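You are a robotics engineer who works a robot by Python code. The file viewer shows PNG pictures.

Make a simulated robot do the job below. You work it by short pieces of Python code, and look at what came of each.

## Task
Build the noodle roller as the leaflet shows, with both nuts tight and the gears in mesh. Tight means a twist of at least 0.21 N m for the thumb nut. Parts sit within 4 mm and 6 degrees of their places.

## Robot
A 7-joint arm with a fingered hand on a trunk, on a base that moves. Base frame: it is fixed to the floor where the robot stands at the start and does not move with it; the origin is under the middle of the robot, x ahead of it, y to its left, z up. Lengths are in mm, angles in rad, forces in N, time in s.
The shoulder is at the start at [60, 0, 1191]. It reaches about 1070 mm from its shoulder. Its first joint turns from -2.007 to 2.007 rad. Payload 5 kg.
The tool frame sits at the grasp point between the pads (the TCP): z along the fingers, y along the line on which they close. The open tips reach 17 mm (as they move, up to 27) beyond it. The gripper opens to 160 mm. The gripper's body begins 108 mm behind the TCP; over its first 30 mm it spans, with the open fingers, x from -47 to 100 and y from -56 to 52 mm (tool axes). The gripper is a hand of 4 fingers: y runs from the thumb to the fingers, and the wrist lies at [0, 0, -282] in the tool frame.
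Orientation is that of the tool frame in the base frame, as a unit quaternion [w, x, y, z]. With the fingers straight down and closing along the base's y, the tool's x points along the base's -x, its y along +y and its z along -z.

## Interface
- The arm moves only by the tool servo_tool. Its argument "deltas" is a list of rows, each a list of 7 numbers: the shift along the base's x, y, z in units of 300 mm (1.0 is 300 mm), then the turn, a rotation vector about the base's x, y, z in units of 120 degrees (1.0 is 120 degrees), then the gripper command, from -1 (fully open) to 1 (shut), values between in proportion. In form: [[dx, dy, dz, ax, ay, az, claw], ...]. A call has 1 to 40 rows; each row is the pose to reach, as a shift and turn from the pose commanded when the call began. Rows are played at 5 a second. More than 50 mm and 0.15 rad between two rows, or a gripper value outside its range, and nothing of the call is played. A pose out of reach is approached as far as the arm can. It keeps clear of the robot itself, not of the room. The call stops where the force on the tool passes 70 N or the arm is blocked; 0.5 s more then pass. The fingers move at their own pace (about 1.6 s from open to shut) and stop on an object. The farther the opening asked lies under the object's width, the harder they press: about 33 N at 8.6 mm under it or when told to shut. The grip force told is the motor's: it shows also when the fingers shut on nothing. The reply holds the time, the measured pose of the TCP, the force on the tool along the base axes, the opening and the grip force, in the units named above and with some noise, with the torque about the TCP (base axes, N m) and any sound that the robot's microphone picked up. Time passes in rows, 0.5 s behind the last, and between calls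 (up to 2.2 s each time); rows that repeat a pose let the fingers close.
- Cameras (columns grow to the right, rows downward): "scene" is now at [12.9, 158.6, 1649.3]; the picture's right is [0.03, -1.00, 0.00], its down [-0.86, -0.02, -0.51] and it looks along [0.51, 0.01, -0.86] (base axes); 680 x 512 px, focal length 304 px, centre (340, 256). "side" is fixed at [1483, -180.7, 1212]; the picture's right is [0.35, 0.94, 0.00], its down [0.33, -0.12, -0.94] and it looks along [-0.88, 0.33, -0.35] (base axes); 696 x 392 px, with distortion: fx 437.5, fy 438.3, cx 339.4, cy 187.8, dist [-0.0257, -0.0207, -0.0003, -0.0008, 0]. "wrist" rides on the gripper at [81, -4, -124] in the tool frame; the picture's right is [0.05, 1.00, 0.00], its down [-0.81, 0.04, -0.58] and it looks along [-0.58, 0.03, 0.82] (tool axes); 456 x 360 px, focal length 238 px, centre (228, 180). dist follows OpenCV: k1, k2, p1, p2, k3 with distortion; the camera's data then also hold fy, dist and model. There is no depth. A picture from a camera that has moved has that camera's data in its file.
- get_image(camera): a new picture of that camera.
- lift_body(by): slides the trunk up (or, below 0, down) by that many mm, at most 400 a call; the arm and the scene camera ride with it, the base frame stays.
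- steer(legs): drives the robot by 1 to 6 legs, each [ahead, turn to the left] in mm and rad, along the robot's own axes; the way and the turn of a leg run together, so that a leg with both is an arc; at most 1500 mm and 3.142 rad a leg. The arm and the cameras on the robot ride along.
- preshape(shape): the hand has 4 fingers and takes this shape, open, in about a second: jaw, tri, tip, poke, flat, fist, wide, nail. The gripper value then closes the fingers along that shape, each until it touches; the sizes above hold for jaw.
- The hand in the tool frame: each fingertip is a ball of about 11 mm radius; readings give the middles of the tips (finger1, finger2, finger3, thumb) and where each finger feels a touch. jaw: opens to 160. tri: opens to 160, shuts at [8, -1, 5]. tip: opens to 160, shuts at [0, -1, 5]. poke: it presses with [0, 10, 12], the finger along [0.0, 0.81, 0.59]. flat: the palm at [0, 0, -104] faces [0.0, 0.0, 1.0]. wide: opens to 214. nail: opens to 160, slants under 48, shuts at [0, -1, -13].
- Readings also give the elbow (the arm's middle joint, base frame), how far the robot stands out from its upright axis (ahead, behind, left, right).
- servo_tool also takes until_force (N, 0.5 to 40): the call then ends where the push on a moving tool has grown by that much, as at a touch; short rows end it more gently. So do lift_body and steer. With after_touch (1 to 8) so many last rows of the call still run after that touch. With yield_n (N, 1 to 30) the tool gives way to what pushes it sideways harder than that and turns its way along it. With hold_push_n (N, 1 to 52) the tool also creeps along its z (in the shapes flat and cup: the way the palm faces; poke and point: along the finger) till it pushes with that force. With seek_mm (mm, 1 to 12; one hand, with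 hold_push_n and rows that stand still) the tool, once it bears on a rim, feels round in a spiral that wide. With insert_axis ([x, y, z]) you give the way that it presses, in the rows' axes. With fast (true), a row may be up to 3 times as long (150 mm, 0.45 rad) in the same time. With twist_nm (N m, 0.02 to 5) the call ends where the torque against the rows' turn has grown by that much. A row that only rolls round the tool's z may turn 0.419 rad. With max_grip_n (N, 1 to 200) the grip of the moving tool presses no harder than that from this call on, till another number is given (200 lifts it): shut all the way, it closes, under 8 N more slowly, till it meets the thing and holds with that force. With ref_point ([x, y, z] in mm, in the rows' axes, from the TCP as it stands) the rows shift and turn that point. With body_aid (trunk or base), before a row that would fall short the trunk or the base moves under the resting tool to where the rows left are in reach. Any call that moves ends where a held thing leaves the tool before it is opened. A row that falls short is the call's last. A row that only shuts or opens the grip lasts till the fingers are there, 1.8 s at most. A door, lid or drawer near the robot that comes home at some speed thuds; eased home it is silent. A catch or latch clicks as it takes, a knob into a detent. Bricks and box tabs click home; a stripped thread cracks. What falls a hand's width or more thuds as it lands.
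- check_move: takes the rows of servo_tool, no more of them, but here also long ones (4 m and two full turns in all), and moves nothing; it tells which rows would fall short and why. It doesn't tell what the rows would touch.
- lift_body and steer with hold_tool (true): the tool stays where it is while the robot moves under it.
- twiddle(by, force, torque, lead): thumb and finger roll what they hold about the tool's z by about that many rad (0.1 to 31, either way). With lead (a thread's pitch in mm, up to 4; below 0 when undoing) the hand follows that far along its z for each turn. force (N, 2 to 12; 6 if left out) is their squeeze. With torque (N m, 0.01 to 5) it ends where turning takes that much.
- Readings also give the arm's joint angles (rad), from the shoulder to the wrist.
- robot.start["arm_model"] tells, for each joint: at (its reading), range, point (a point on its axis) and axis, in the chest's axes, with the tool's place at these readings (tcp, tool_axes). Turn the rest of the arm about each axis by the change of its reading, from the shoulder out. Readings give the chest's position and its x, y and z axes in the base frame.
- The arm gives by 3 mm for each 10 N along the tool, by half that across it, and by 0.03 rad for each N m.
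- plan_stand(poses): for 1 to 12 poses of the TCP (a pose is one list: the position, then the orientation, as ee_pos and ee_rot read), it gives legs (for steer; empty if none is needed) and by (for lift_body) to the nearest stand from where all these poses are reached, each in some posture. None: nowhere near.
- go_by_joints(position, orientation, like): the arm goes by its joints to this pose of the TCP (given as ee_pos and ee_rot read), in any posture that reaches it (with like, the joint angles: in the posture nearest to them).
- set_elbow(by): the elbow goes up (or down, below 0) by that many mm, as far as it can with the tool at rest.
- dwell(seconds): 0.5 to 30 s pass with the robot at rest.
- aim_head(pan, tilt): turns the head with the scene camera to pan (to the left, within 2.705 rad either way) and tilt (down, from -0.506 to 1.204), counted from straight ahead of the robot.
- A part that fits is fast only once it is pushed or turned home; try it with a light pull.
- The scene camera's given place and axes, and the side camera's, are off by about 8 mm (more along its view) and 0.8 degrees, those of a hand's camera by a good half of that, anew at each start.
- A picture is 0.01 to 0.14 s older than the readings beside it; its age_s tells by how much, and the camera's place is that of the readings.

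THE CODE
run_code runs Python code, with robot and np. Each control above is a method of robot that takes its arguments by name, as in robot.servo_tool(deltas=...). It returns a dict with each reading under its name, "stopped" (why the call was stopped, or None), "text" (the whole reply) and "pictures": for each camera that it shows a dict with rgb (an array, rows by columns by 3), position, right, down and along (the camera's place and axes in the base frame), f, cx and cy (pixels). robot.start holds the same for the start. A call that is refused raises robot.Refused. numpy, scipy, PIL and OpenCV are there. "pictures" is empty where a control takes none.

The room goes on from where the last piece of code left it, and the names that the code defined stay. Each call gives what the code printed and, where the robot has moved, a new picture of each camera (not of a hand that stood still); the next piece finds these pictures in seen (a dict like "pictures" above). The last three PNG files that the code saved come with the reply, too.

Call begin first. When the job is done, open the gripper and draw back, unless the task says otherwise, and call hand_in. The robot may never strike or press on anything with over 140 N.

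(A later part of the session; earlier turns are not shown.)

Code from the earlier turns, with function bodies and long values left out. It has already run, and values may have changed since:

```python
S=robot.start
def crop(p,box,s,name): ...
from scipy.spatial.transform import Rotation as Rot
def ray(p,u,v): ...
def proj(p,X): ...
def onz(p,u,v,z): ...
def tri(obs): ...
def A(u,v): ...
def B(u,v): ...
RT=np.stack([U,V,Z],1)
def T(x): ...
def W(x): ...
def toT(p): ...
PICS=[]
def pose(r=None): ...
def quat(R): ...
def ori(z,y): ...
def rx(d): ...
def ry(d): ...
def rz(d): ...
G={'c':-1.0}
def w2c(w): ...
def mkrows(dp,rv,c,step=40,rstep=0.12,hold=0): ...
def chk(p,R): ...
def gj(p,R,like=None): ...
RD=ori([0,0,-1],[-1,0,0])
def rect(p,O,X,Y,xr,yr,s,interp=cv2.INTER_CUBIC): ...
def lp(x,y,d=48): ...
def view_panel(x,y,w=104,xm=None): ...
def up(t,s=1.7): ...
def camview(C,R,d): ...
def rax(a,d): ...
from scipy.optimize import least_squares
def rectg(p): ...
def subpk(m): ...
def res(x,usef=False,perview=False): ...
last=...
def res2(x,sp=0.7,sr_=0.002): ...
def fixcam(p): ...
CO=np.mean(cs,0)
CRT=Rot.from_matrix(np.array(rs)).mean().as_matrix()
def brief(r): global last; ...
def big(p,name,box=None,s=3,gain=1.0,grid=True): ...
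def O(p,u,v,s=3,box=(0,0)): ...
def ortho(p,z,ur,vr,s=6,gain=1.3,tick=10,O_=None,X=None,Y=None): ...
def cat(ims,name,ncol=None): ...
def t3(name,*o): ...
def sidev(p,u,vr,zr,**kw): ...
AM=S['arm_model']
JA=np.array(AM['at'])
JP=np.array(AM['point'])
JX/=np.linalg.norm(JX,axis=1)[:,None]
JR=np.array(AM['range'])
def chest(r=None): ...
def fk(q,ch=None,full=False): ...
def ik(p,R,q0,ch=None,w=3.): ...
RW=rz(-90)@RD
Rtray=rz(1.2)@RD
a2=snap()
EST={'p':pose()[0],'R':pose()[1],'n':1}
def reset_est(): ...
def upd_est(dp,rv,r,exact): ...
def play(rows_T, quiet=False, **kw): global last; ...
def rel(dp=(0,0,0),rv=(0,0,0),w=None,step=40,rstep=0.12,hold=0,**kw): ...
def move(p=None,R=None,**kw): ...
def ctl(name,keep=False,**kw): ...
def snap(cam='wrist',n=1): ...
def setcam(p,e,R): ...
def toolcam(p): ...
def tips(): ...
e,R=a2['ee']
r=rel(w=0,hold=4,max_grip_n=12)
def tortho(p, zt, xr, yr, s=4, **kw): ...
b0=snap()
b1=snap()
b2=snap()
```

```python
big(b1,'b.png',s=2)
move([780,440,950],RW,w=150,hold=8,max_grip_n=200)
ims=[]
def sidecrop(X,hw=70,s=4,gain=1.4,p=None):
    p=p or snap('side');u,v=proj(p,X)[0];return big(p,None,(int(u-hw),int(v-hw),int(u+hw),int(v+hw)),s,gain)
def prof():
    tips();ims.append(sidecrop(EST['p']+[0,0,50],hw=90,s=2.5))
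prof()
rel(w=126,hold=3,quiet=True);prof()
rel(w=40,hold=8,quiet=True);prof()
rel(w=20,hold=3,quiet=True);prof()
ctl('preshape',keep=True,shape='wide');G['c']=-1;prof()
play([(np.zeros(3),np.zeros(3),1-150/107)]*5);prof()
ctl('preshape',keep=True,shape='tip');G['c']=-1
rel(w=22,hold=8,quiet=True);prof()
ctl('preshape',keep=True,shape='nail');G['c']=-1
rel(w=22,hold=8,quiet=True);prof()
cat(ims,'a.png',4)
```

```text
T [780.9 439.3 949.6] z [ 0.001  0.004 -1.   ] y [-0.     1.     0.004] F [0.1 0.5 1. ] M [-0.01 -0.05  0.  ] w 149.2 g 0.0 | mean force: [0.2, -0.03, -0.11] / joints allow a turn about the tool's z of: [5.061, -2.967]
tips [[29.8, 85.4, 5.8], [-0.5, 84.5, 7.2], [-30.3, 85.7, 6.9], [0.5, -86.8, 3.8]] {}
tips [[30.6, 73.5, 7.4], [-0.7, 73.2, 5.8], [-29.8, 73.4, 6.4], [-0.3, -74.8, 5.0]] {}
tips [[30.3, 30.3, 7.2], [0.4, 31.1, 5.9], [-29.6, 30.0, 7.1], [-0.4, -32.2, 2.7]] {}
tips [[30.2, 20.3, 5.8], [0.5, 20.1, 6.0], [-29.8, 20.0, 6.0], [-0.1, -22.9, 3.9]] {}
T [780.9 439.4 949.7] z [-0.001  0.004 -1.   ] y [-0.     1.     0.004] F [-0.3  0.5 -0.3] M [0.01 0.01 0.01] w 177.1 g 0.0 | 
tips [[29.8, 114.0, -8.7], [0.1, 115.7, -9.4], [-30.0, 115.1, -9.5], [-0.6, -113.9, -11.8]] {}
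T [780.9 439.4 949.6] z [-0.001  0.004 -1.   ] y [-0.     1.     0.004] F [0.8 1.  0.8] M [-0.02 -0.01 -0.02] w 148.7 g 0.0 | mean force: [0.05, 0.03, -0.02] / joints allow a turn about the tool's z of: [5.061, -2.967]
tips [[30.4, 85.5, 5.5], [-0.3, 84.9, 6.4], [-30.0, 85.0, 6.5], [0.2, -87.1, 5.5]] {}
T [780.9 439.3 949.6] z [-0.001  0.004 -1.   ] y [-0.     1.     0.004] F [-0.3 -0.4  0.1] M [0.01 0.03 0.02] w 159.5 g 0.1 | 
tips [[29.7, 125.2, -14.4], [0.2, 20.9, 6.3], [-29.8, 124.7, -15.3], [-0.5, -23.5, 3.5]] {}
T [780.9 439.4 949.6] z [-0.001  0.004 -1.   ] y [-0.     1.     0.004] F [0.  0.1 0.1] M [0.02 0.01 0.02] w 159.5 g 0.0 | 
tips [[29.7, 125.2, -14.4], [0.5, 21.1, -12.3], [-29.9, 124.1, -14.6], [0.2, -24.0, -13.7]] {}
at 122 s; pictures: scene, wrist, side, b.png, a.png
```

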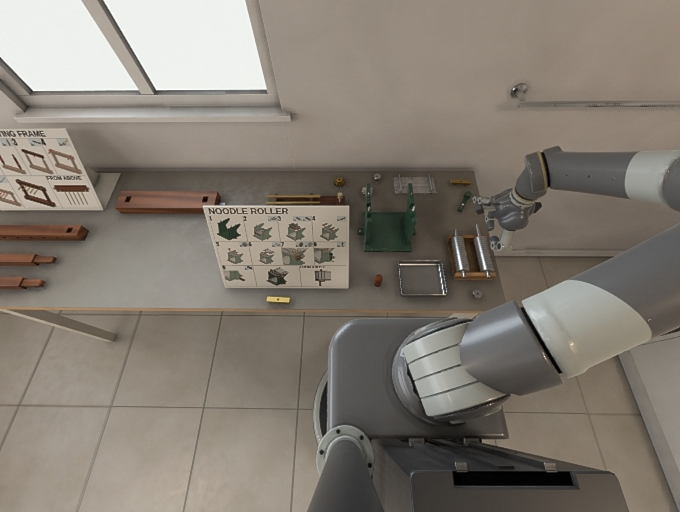

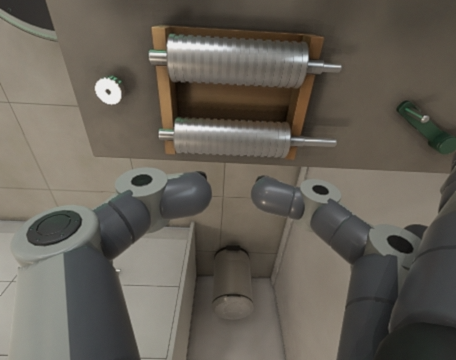

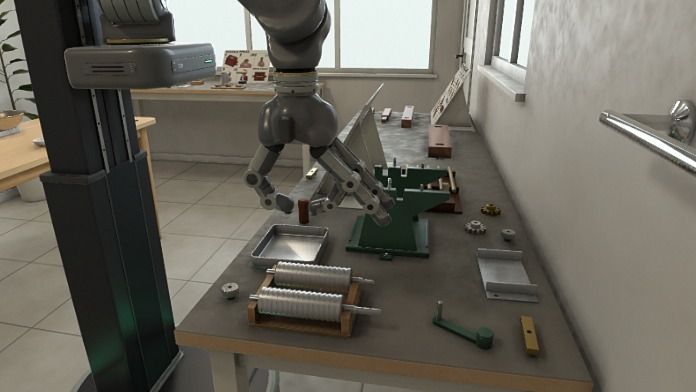

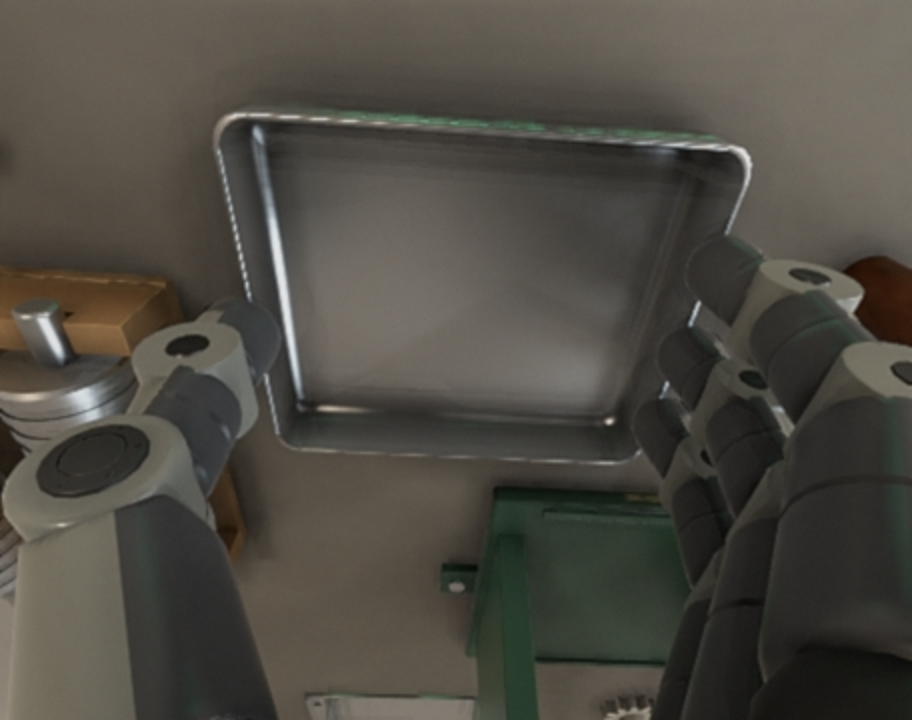

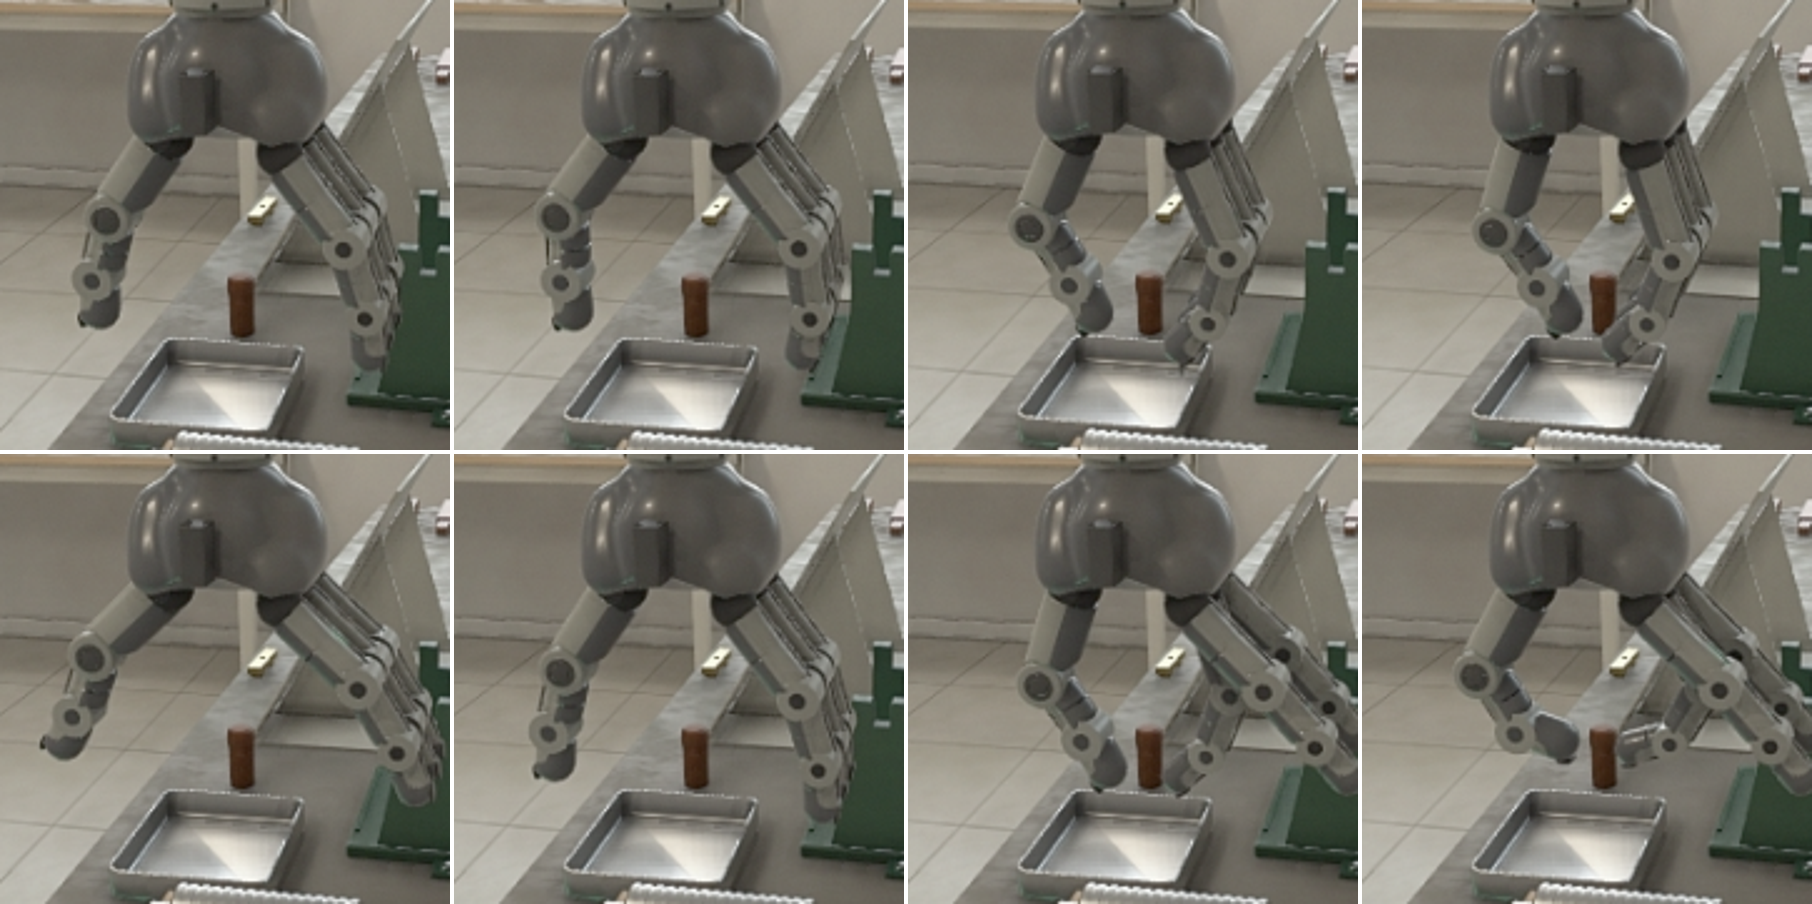

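```python
ctl('preshape',keep=True,shape='jaw');G['c']=-1
move([620,380,930],RD)
move([598.7,363.3,840],Rtray,hold=2);a1=snap()
ortho(a1,805,(510,690),(285,445),s=6).save('a.png')
```

```text
T [780.9 439.4 949.5] z [-0.001  0.002 -1.   ] y [-0.     1.     0.002] F [ 0.2 -0.3 -0.5] M [ 0.02 -0.03  0.02] w 159.5 g 0.0 | 
T [619.7 380.7 930.7] z [ 0.001  0.002 -1.   ] y [-1.    -0.    -0.001] F [-0.8 -0.2 -1.2] M [0.01 0.02 0.01] w 159.3 g 0.0 | joints allow a turn about the tool's z of: [4.014, -1.92]
T [596.6 364.4 840.8] z [-0.002 -0.003 -1.   ] y [-1.    -0.016  0.002] F [ 0.4 -0.2 -0.2] M [-0.   -0.01 -0.02] w 159.3 g 0.1 | mean force: [0.3, 0.15, -0.28] / joints allow a turn about the tool's z of: [4.363, -2.443]
at 127 s; pictures: scene, wrist, side, a.png
```

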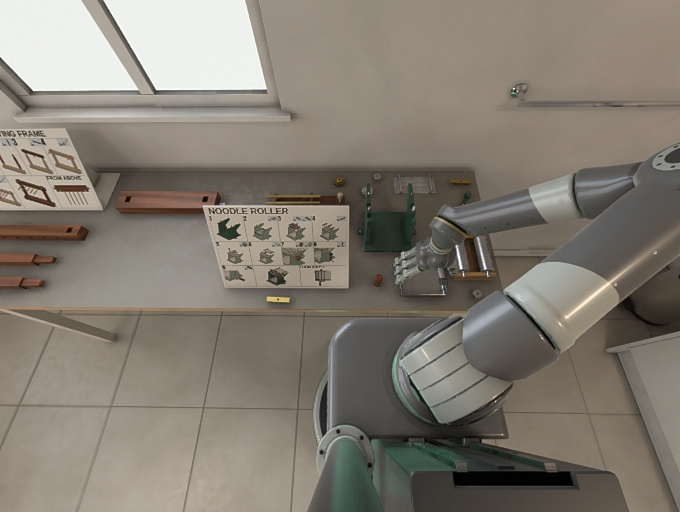

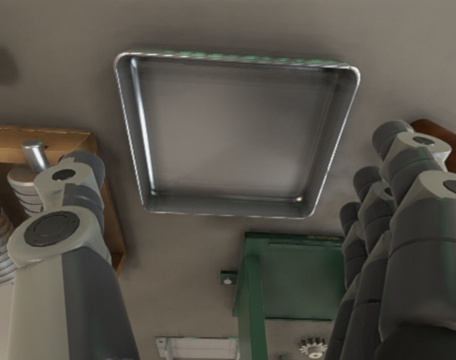

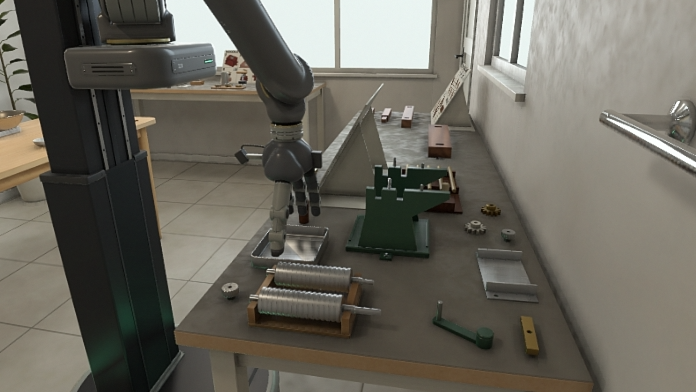

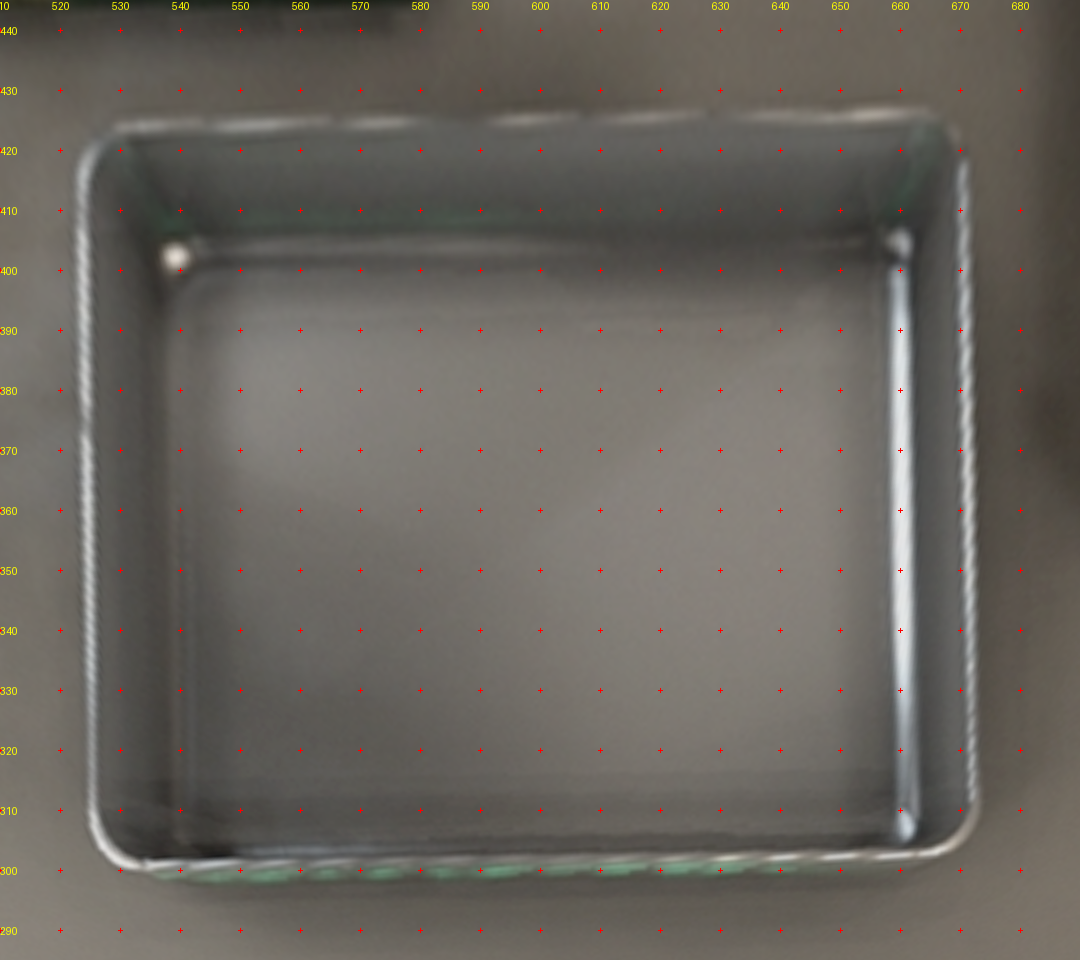

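```python
Rtray=rz(1.0)@RD
move([597.2,363.5,806],Rtray,step=8,until_force=4)
r=rel([0,0,-14],step=1.5,until_force=3);tips()
r=rel([0,0,2.0],hold=2)
r=rel(w=0,hold=4,max_grip_n=22);tips()
b0=snap()
r=rel([0,0,6],step=2,hold=5);tips()
b1=snap()
r=ctl('dwell',keep=True,seconds=2);tips()
b2=snap()
cat([tortho(b,-8,(-75,75),(-90,90),s=3.5) for b in(b0,b1,b2)],'a.png')
```

```text
T [596.1 363.9 805.9] z [-0.002 -0.003 -1.   ] y [-1.    -0.016  0.002] F [ 0.2  0.  -0.6] M [-0.01  0.02 -0.02] w 159.3 g 0.1 | joints allow a turn about the tool's z of: [4.363, -3.84]
T [596.6 364.1 796.4] z [-0.003 -0.005 -1.   ] y [-1.    -0.016  0.003] F [ 0.1 -0.7  1.7] M [0.02 0.07 0.01] w 159.0 g 0.1 | touch: [-, [0.5, 91.1, 16.4], -, [-0.1, -92.8, 16.5]] / joints allow a turn about the tool's z of: [4.189, -3.84] / stopped in row 10: the force on the tool changed by as much as was asked; the commanded pose now lies on the row's line, as far along as the tool got
tips [[29.7, 89.7, 5.5], [0.5, 90.8, 6.0], [-30.0, 89.5, 5.9], [0.2, -93.9, 4.5]] {'touch': [None, [0.5, 91.1, 16.4], None, [-0.1, -92.8, 16.5]]}
T [597.1 363.6 796.3] z [-0.002 -0.003 -1.   ] y [-1.    -0.016  0.002] F [-0.3  0.1 -0.4] M [ 0.04 -0.01 -0.03] w 159.0 g 0.0 | mean force: [0.02, 0.19, 0.3] / joints allow a turn about the tool's z of: [4.189, -3.84]
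T [597.2 363.6 796.3] z [-0.002 -0.003 -1.   ] y [-1.    -0.016  0.002] F [ 0.4 -0.  -0.3] M [-0.    0.06 -0.03] w 147.2 g 22.2 | mean force: [0.07, -0.02, 0.27] / touch: [[30.4, 74.5, 1.8], [-0.3, 73.9, 2.6], [-30.0, 73.6, 1.5], [-0.4, -75.9, -8.2]] / joints allow a turn about the tool's z of: [4.189, -3.84]
tips [[29.6, 82.7, 7.1], [0.4, 82.0, 6.7], [-30.2, 82.3, 7.3], [0.2, -86.3, 4.8]] {'touch': [[30.4, 74.5, 1.8], [-0.3, 73.9, 2.6], [-30.0, 73.6, 1.5], [-0.4, -75.9, -8.2]]}
T [595.1 364.7 802.6] z [-0.002 -0.003 -1.   ] y [-1.    -0.016  0.002] F [ 0.3 -0.4 -1.7] M [0.   0.01 0.02] w 146.5 g 22.0 | mean force: [-0.12, 0.11, -1.63] / touch: [[30.5, 74.7, 1.7], [-0.4, 73.8, 1.1], [-29.8, 74.8, 2.1], [0.2, -76.1, -7.1]] / joints allow a turn about the tool's z of: [4.363, -3.84]
tips [[29.6, 82.7, 7.1], [0.4, 82.0, 6.7], [-30.2, 82.3, 7.3], [0.2, -86.3, 4.8]] {'touch': [[30.5, 74.7, 1.7], [-0.4, 73.8, 1.1], [-29.8, 74.8, 2.1], [0.2, -76.1, -7.1]]}
T [595.1 364.7 802.6] z [-0.002 -0.003 -1.   ] y [-1.    -0.016  0.002] F [-0.1 -0.3 -1.4] M [-0.02 -0.    0.01] w 146.3 g 21.9 | mean force: [-0.04, -0.11, -1.82] / touch: [[29.1, 74.2, 1.6], [0.5, 74.3, 1.5], [-29.8, 74.5, 2.3], [-0.5, -76.1, -8.7]]
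tips [[29.9, 82.0, 7.1], [0.4, 82.0, 6.7], [-30.2, 82.3, 7.3], [0.2, -87.1, 4.5]] {'touch': [[29.1, 74.2, 1.6], [0.5, 74.3, 1.5], [-29.8, 74.5, 2.3], [-0.5, -76.1, -8.7]]}
at 138 s; pictures: scene, wrist, side, a.png
```

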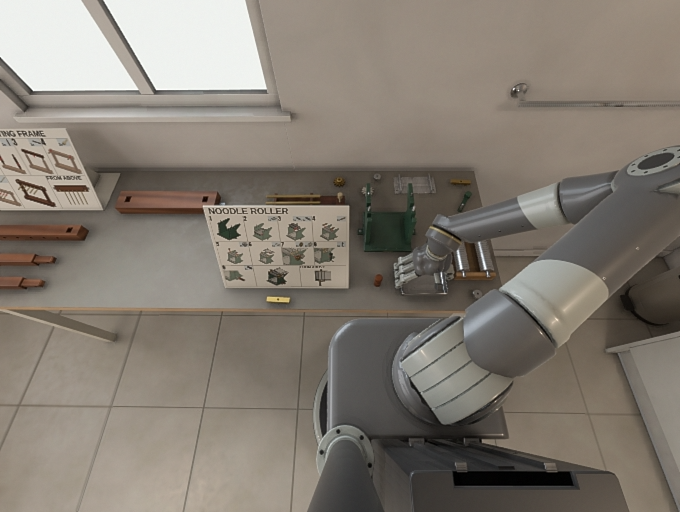

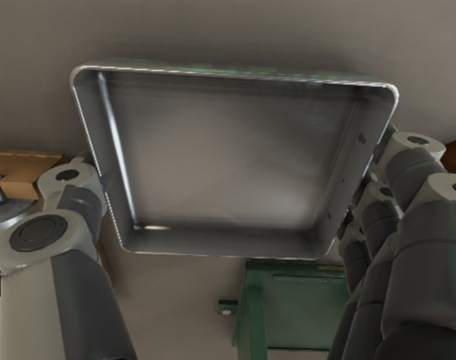

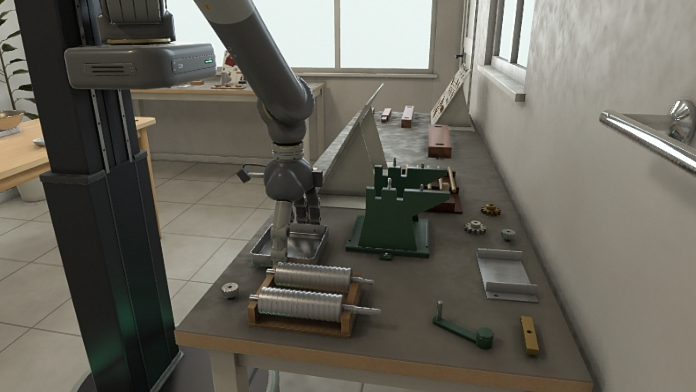

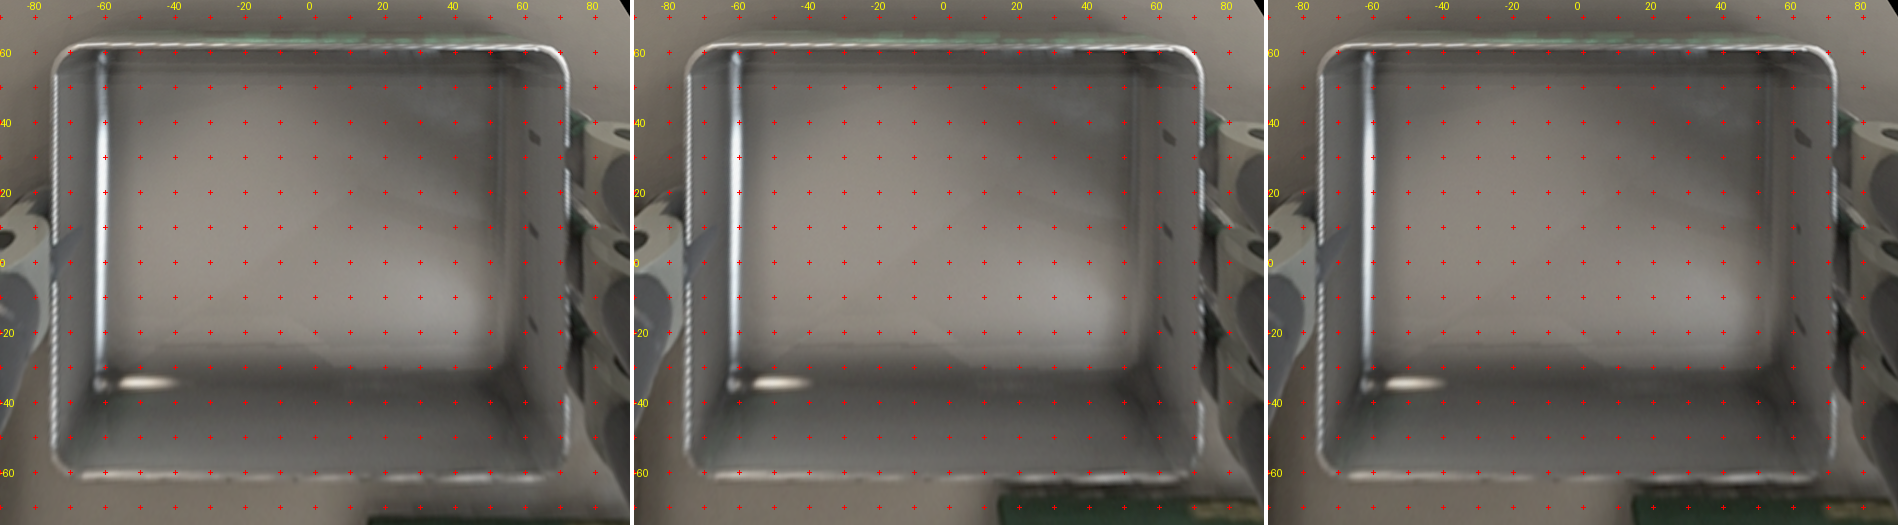

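```python
def ok(r): 
    assert not r['stopped'],r['stopped']
    return r
ok(move([590,360,880],step=20))
ok(move([491,400,880],RW,rstep=0.12,step=20,hold=2));tips()
b3=snap()
cat([tortho(b3,-8,(-75,75),(-90,90),s=5),ortho(b3,888,(400,580),(310,530),s=4)],'a.png')
```

```text
T [590.5 359.6 880.2] z [ 0.001  0.002 -1.   ] y [-1.    -0.019 -0.001] F [ 0.2  0.1 -1.9] M [0.01 0.01 0.02] w 146.3 g 21.9 | touch: [[30.6, 73.5, 2.2], [0.5, 73.2, 2.1], [-29.8, 74.4, 1.4], [0.1, -76.0, -9.7]] / joints allow a turn about the tool's z of: [4.363, -2.269]
T [491.  400.5 879.5] z [ 0.004 -0.001 -1.   ] y [-0.002  1.    -0.001] F [-0.1  0.  -1.6] M [-0.02  0.02  0.01] w 146.3 g 22.3 | mean force: [0.19, 0.24, -1.68] / touch: [[30.0, 74.4, 3.0], [-0.4, 74.2, 2.3], [-29.7, 73.0, 2.9], [0.3, -75.2, -8.5]] / joints allow a turn about the tool's z of: [2.443, -4.014]
tips [[29.9, 82.0, 7.1], [0.4, 82.0, 6.7], [-30.2, 82.3, 7.3], [0.2, -87.1, 4.5]] {'touch': [[30.0, 74.4, 3.0], [-0.4, 74.2, 2.3], [-29.7, 73.0, 2.9], [0.3, -75.2, -8.5]]}
at 142 s; pictures: scene, wrist, side, a.png
```

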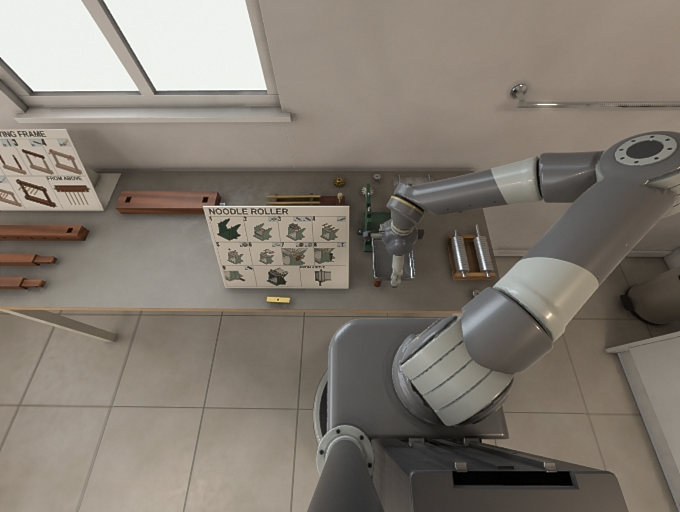

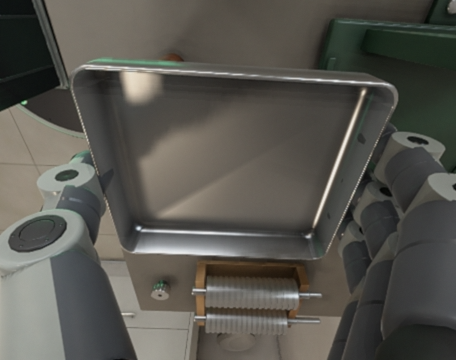

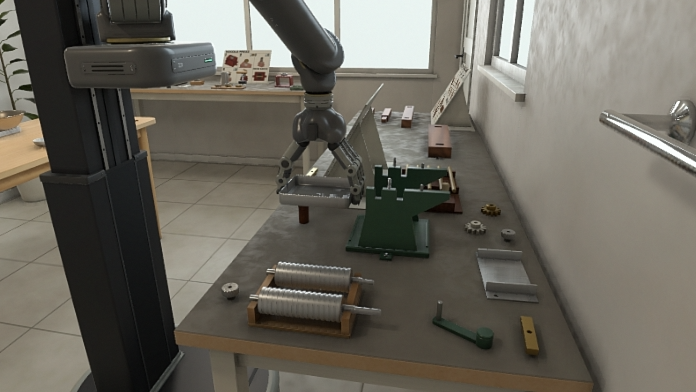

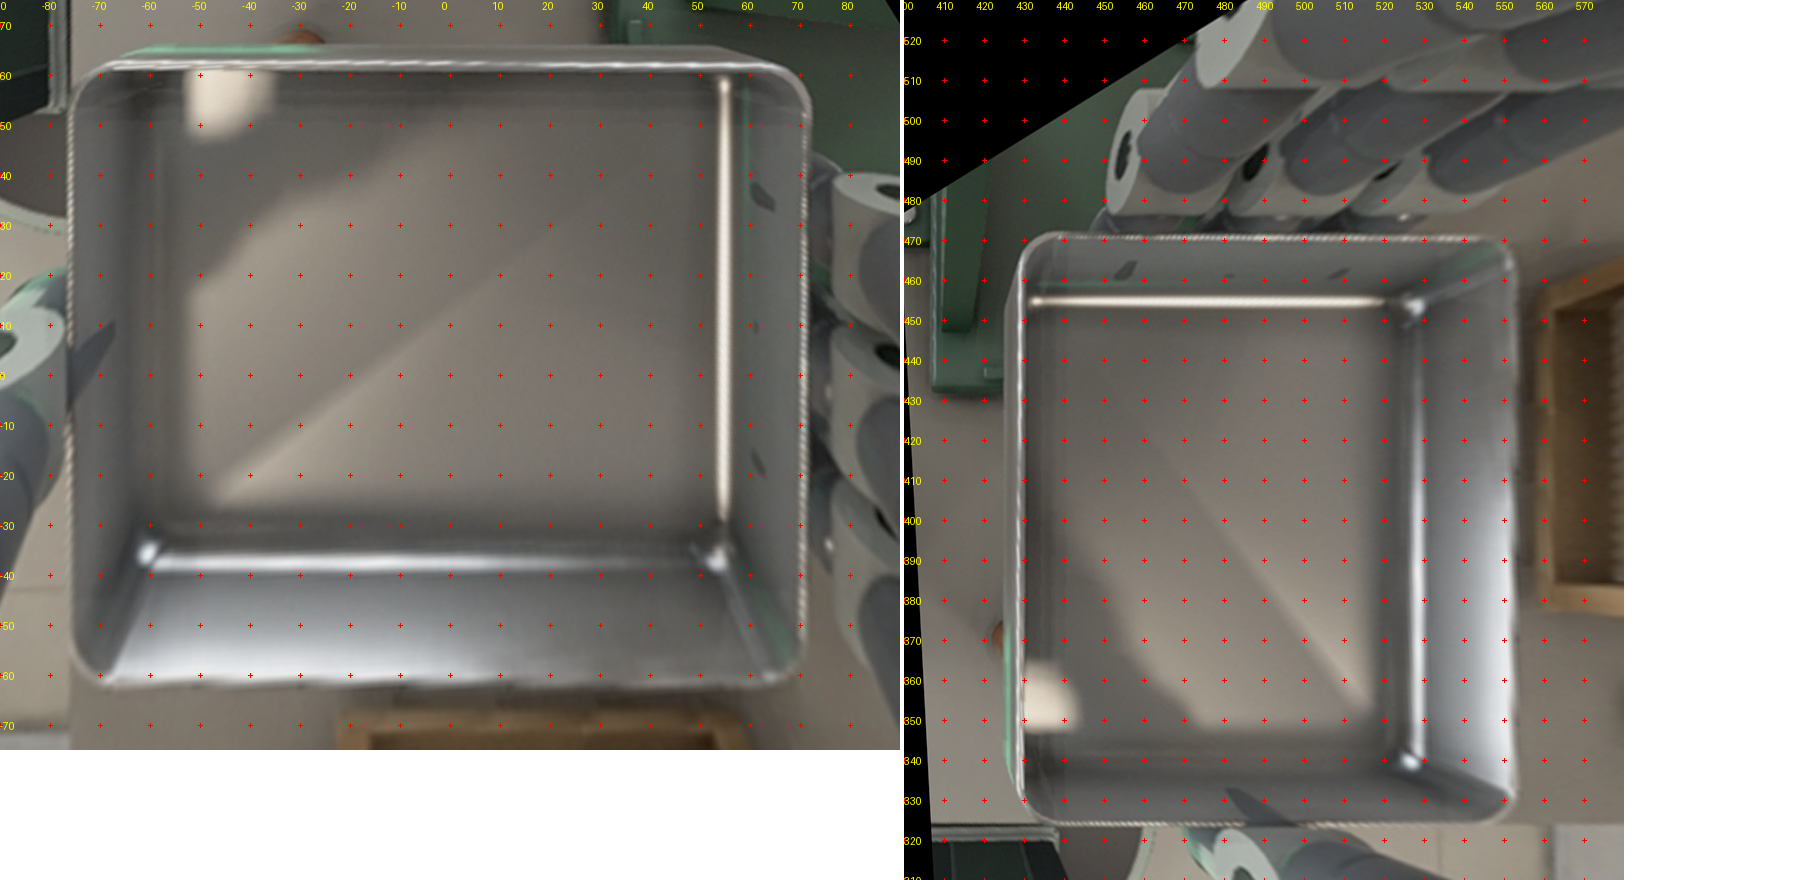

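```python
ok(move([490.7,475,880],RW,step=8,until_force=4))
ok(move([490.7,493,825],RW,step=8,until_force=4))
r=rel([0,0,-24],step=2,until_force=2.5);tips()
sidecrop(EST['p']+[0,0,40],hw=90,s=5).save('a.png')
```

```text
T [492.6 474.9 880.3] z [ 0.003 -0.003 -1.   ] y [-0.002  1.    -0.003] F [ 0.4 -1.2 -1. ] M [-0.02 -0.01  0.03] w 146.4 g 21.5 | touch: [[29.6, 73.8, 1.8], [0.3, 73.0, 1.9], [-29.9, 72.8, 1.9], [0.5, -76.1, -9.7]] / joints allow a turn about the tool's z of: [2.618, -3.665]
T [490.6 492.7 825.6] z [ 0.005 -0.003 -1.   ] y [-0.004  1.    -0.003] F [-0.4 -0.6 -2. ] M [ 0.01  0.01 -0.01] w 146.4 g 21.9 | touch: [[30.2, 74.1, 2.8], [-0.1, 72.9, 1.9], [-30.2, 73.2, 1.8], [0.0, -76.1, -9.6]] / joints allow a turn about the tool's z of: [2.443, -3.84]
T [489.2 492.7 812.2] z [ 0.004 -0.001 -1.   ] y [-0.004  1.    -0.001] F [ 0.8  0.7 -1.5] M [0.02 0.05 0.  ] w 146.3 g 22.2 | touch: [[29.3, 72.2, 2.6], [-0.1, 73.0, 1.8], [-30.0, 73.0, 2.4], [0.3, -77.3, -9.6]] / joints allow a turn about the tool's z of: [2.443, -3.84] / stopped in row 9: the force on the tool changed by as much as was asked; the commanded pose now lies on the row's line, as far along as the tool got
tips [[29.9, 82.0, 7.1], [0.4, 82.0, 6.7], [-30.2, 82.3, 7.3], [0.2, -87.1, 4.5]] {'touch': [[29.3, 72.2, 2.6], [-0.1, 73.0, 1.8], [-30.0, 73.0, 2.4], [0.3, -77.3, -9.6]]}
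at 151 s; pictures: scene, wrist, side, a.png
```

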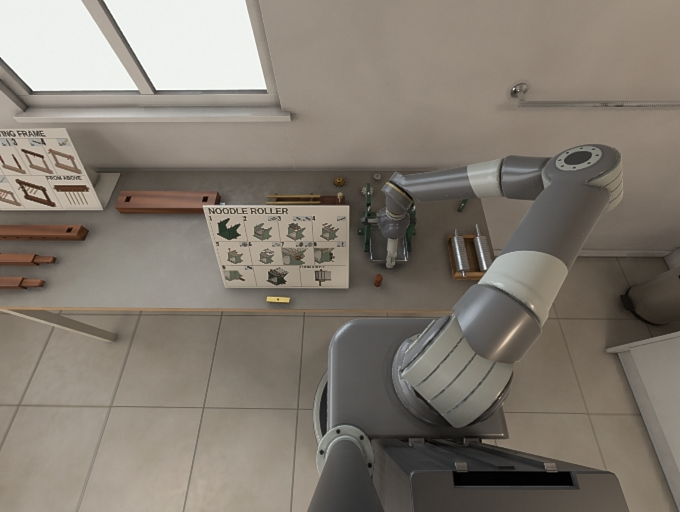

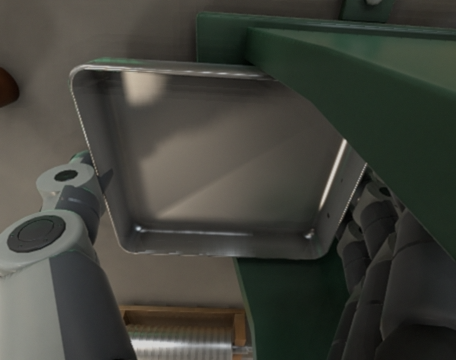

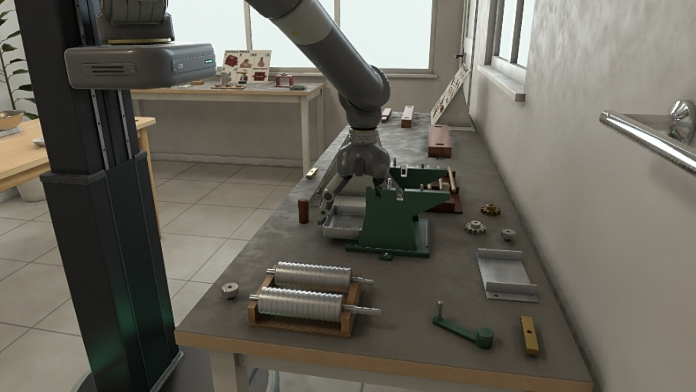

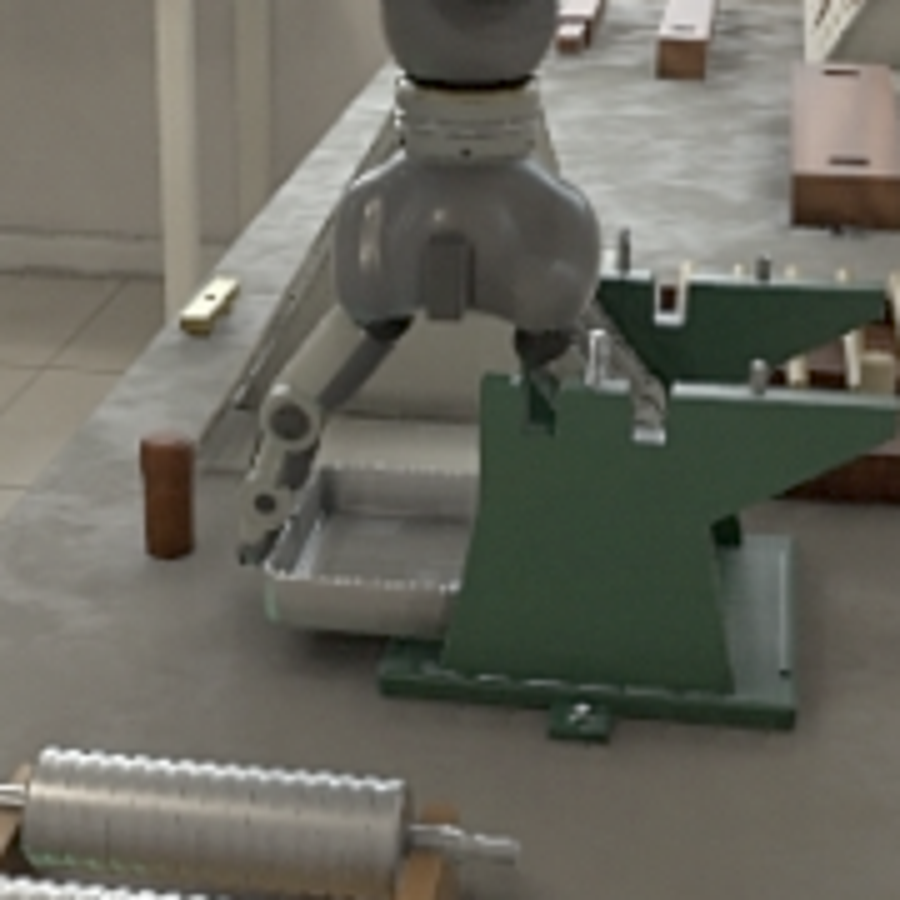

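```python
rel([0,0,-1.0],hold=1)
rel(w=160,hold=3,max_grip_n=200);tips()
ok(rel([0,0,60],step=8,until_force=3))
ok(move([490,470,980],step=25))
ok(move([490,450,980],RD,hold=2));c1=snap()
ortho(c1,817,(400,580),(400,650),s=4).save('a.png')
```

```text
T [489.2 492.7 811.8] z [ 0.002 -0.001 -1.   ] y [-0.004  1.    -0.001] F [-0.3 -0.5  1. ] M [-0.06  0.09  0.03] w 146.3 g 22.1 | touch: [[30.0, 73.3, 2.2], [-0.2, 72.2, 2.5], [-30.4, 73.5, 3.5], [0.2, -77.3, -9.3]] / joints allow a turn about the tool's z of: [2.443, -3.84]
T [491.6 492.6 811.1] z [ 0.005 -0.003 -1.   ] y [-0.004  1.    -0.003] F [-0.1 -0.9  0.2] M [-0.02  0.01  0.  ] w 159.6 g 0.2 | mean force: [-0.13, -0.1, 1.15] / touch: [-, -, -, [-0.4, -73.7, -12.8]] / joints allow a turn about the tool's z of: [2.443, -3.84]
tips [[30.1, 90.5, 7.6], [0.1, 90.1, 6.7], [-29.4, 89.9, 7.6], [0.4, -91.9, 4.1]] {'touch': [None, None, None, [-0.4, -73.7, -12.8]]}
T [490.1 492.3 870.9] z [ 0.004 -0.001 -1.   ] y [-0.004  1.    -0.001] F [-0.2 -0.1 -0.5] M [ 0.01 -0.   -0.02] w 159.9 g 0.0 | joints allow a turn about the tool's z of: [2.618, -3.665]
T [490.4 469.8 979.1] z [ 0.004  0.001 -1.   ] y [-0.004  1.     0.001] F [-0.2 -0.6 -0.1] M [-0.01 -0.03 -0.02] w 159.9 g 0.1 | joints allow a turn about the tool's z of: [2.269, -3.665]
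T [491.  450.2 980.1] z [ 0.004 -0.    -1.   ] y [-1.     0.004 -0.004] F [ 0.3  0.7 -0.1] M [ 0.01  0.01 -0.03] w 159.9 g 0.0 | mean force: [0.27, 0.1, -0.21] / joints allow a turn about the tool's z of: [3.84, -2.094]
at 161 s; pictures: scene, wrist, side, a.png
```

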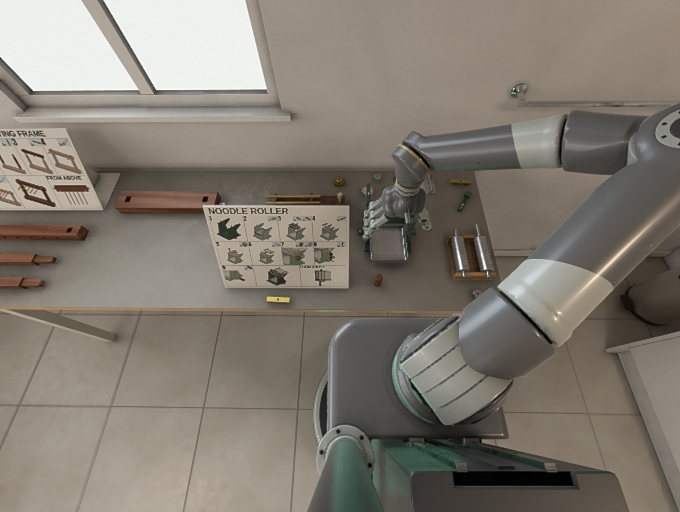

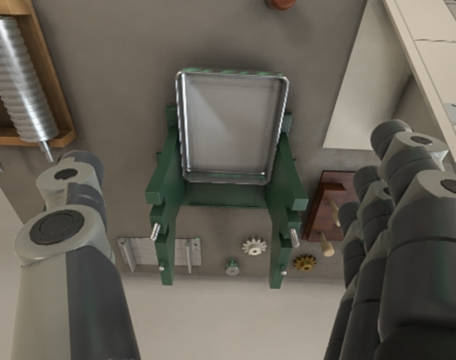

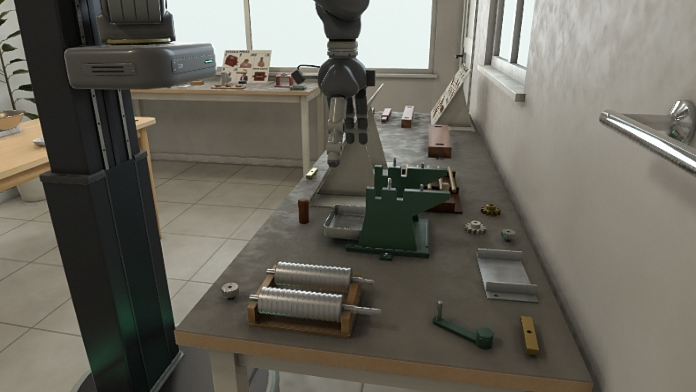

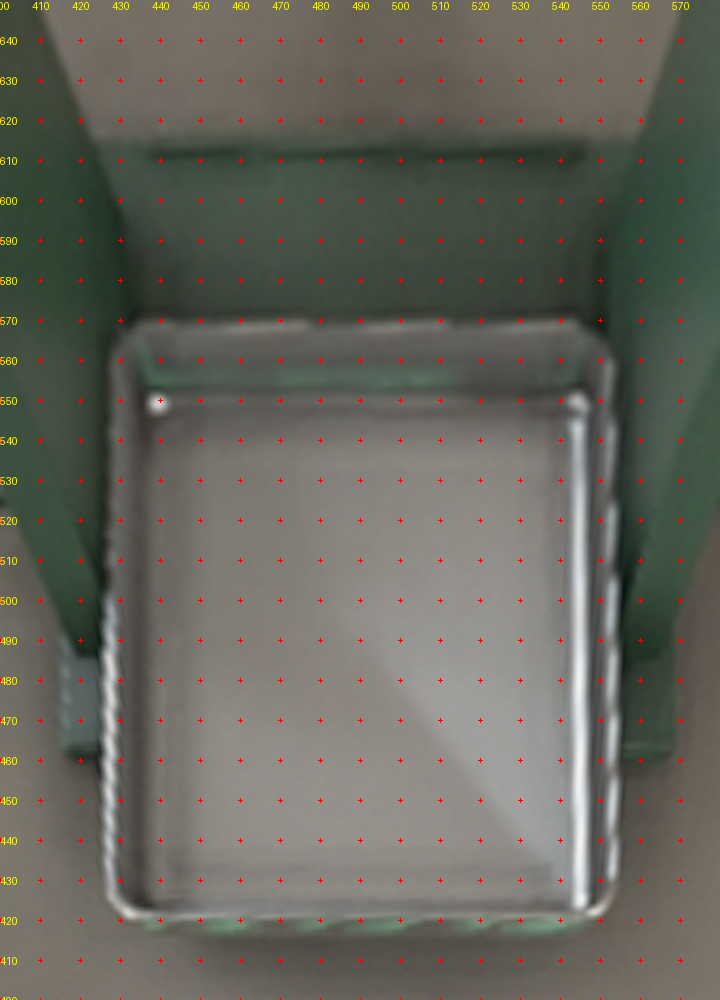

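```python
ok(move([492,330,930],RW,w=126,hold=2));print(last['joint angles'])
ok(move([491,326,860],RW,step=20))
ok(move([491,326,815],RW,step=6,until_force=3))
r=move([491,385,815],RW,step=4,until_force=5);tips()
c2=snap();ortho(c2,819,(400,580),(400,650),s=4).save('a.png')
sidecrop(np.array([490,480,840]),hw=90,s=5).save('b.png')
```

```text
T [491.6 329.  930.7] z [-0.004  0.001 -1.   ] y [0.006 1.    0.001] F [-1.  -0.3  0. ] M [-0.   -0.01  0.01] w 125.4 g 0.2 | mean force: [0.21, -0.29, 0.33] / joints allow a turn about the tool's z of: [2.618, -4.189]
[1.112, 1.164, 1.147, 2.494, -1.963, 1.166, 1.014]
T [490.6 325.5 859.6] z [-0.001 -0.002 -1.   ] y [ 0.002  1.    -0.002] F [ 0.1 -0.2  0. ] M [ 0.    0.04 -0.01] w 125.4 g 0.0 | joints allow a turn about the tool's z of: [2.443, -5.76]
T [490.6 326.5 814.7] z [-0.004 -0.001 -1.   ] y [ 0.002  1.    -0.001] F [-0.1 -0.5 -0.1] M [ 0.    0.   -0.04] w 125.4 g 0.0 | joints allow a turn about the tool's z of: [2.443, -5.76]
T [490.2 384.7 816. ] z [-0.004 -0.001 -1.   ] y [ 0.002  1.    -0.001] F [0.3 0.1 1. ] M [ 0.09 -0.01 -0.04] w 125.4 g 0.0 | joints allow a turn about the tool's z of: [2.443, -5.76]
tips [[30.1, 72.8, 6.1], [0.4, 73.4, 6.2], [-30.3, 73.3, 5.3], [0.9, -75.9, 4.4]] {}
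at 171 s; pictures: scene, wrist, side, a.png, b.png
```

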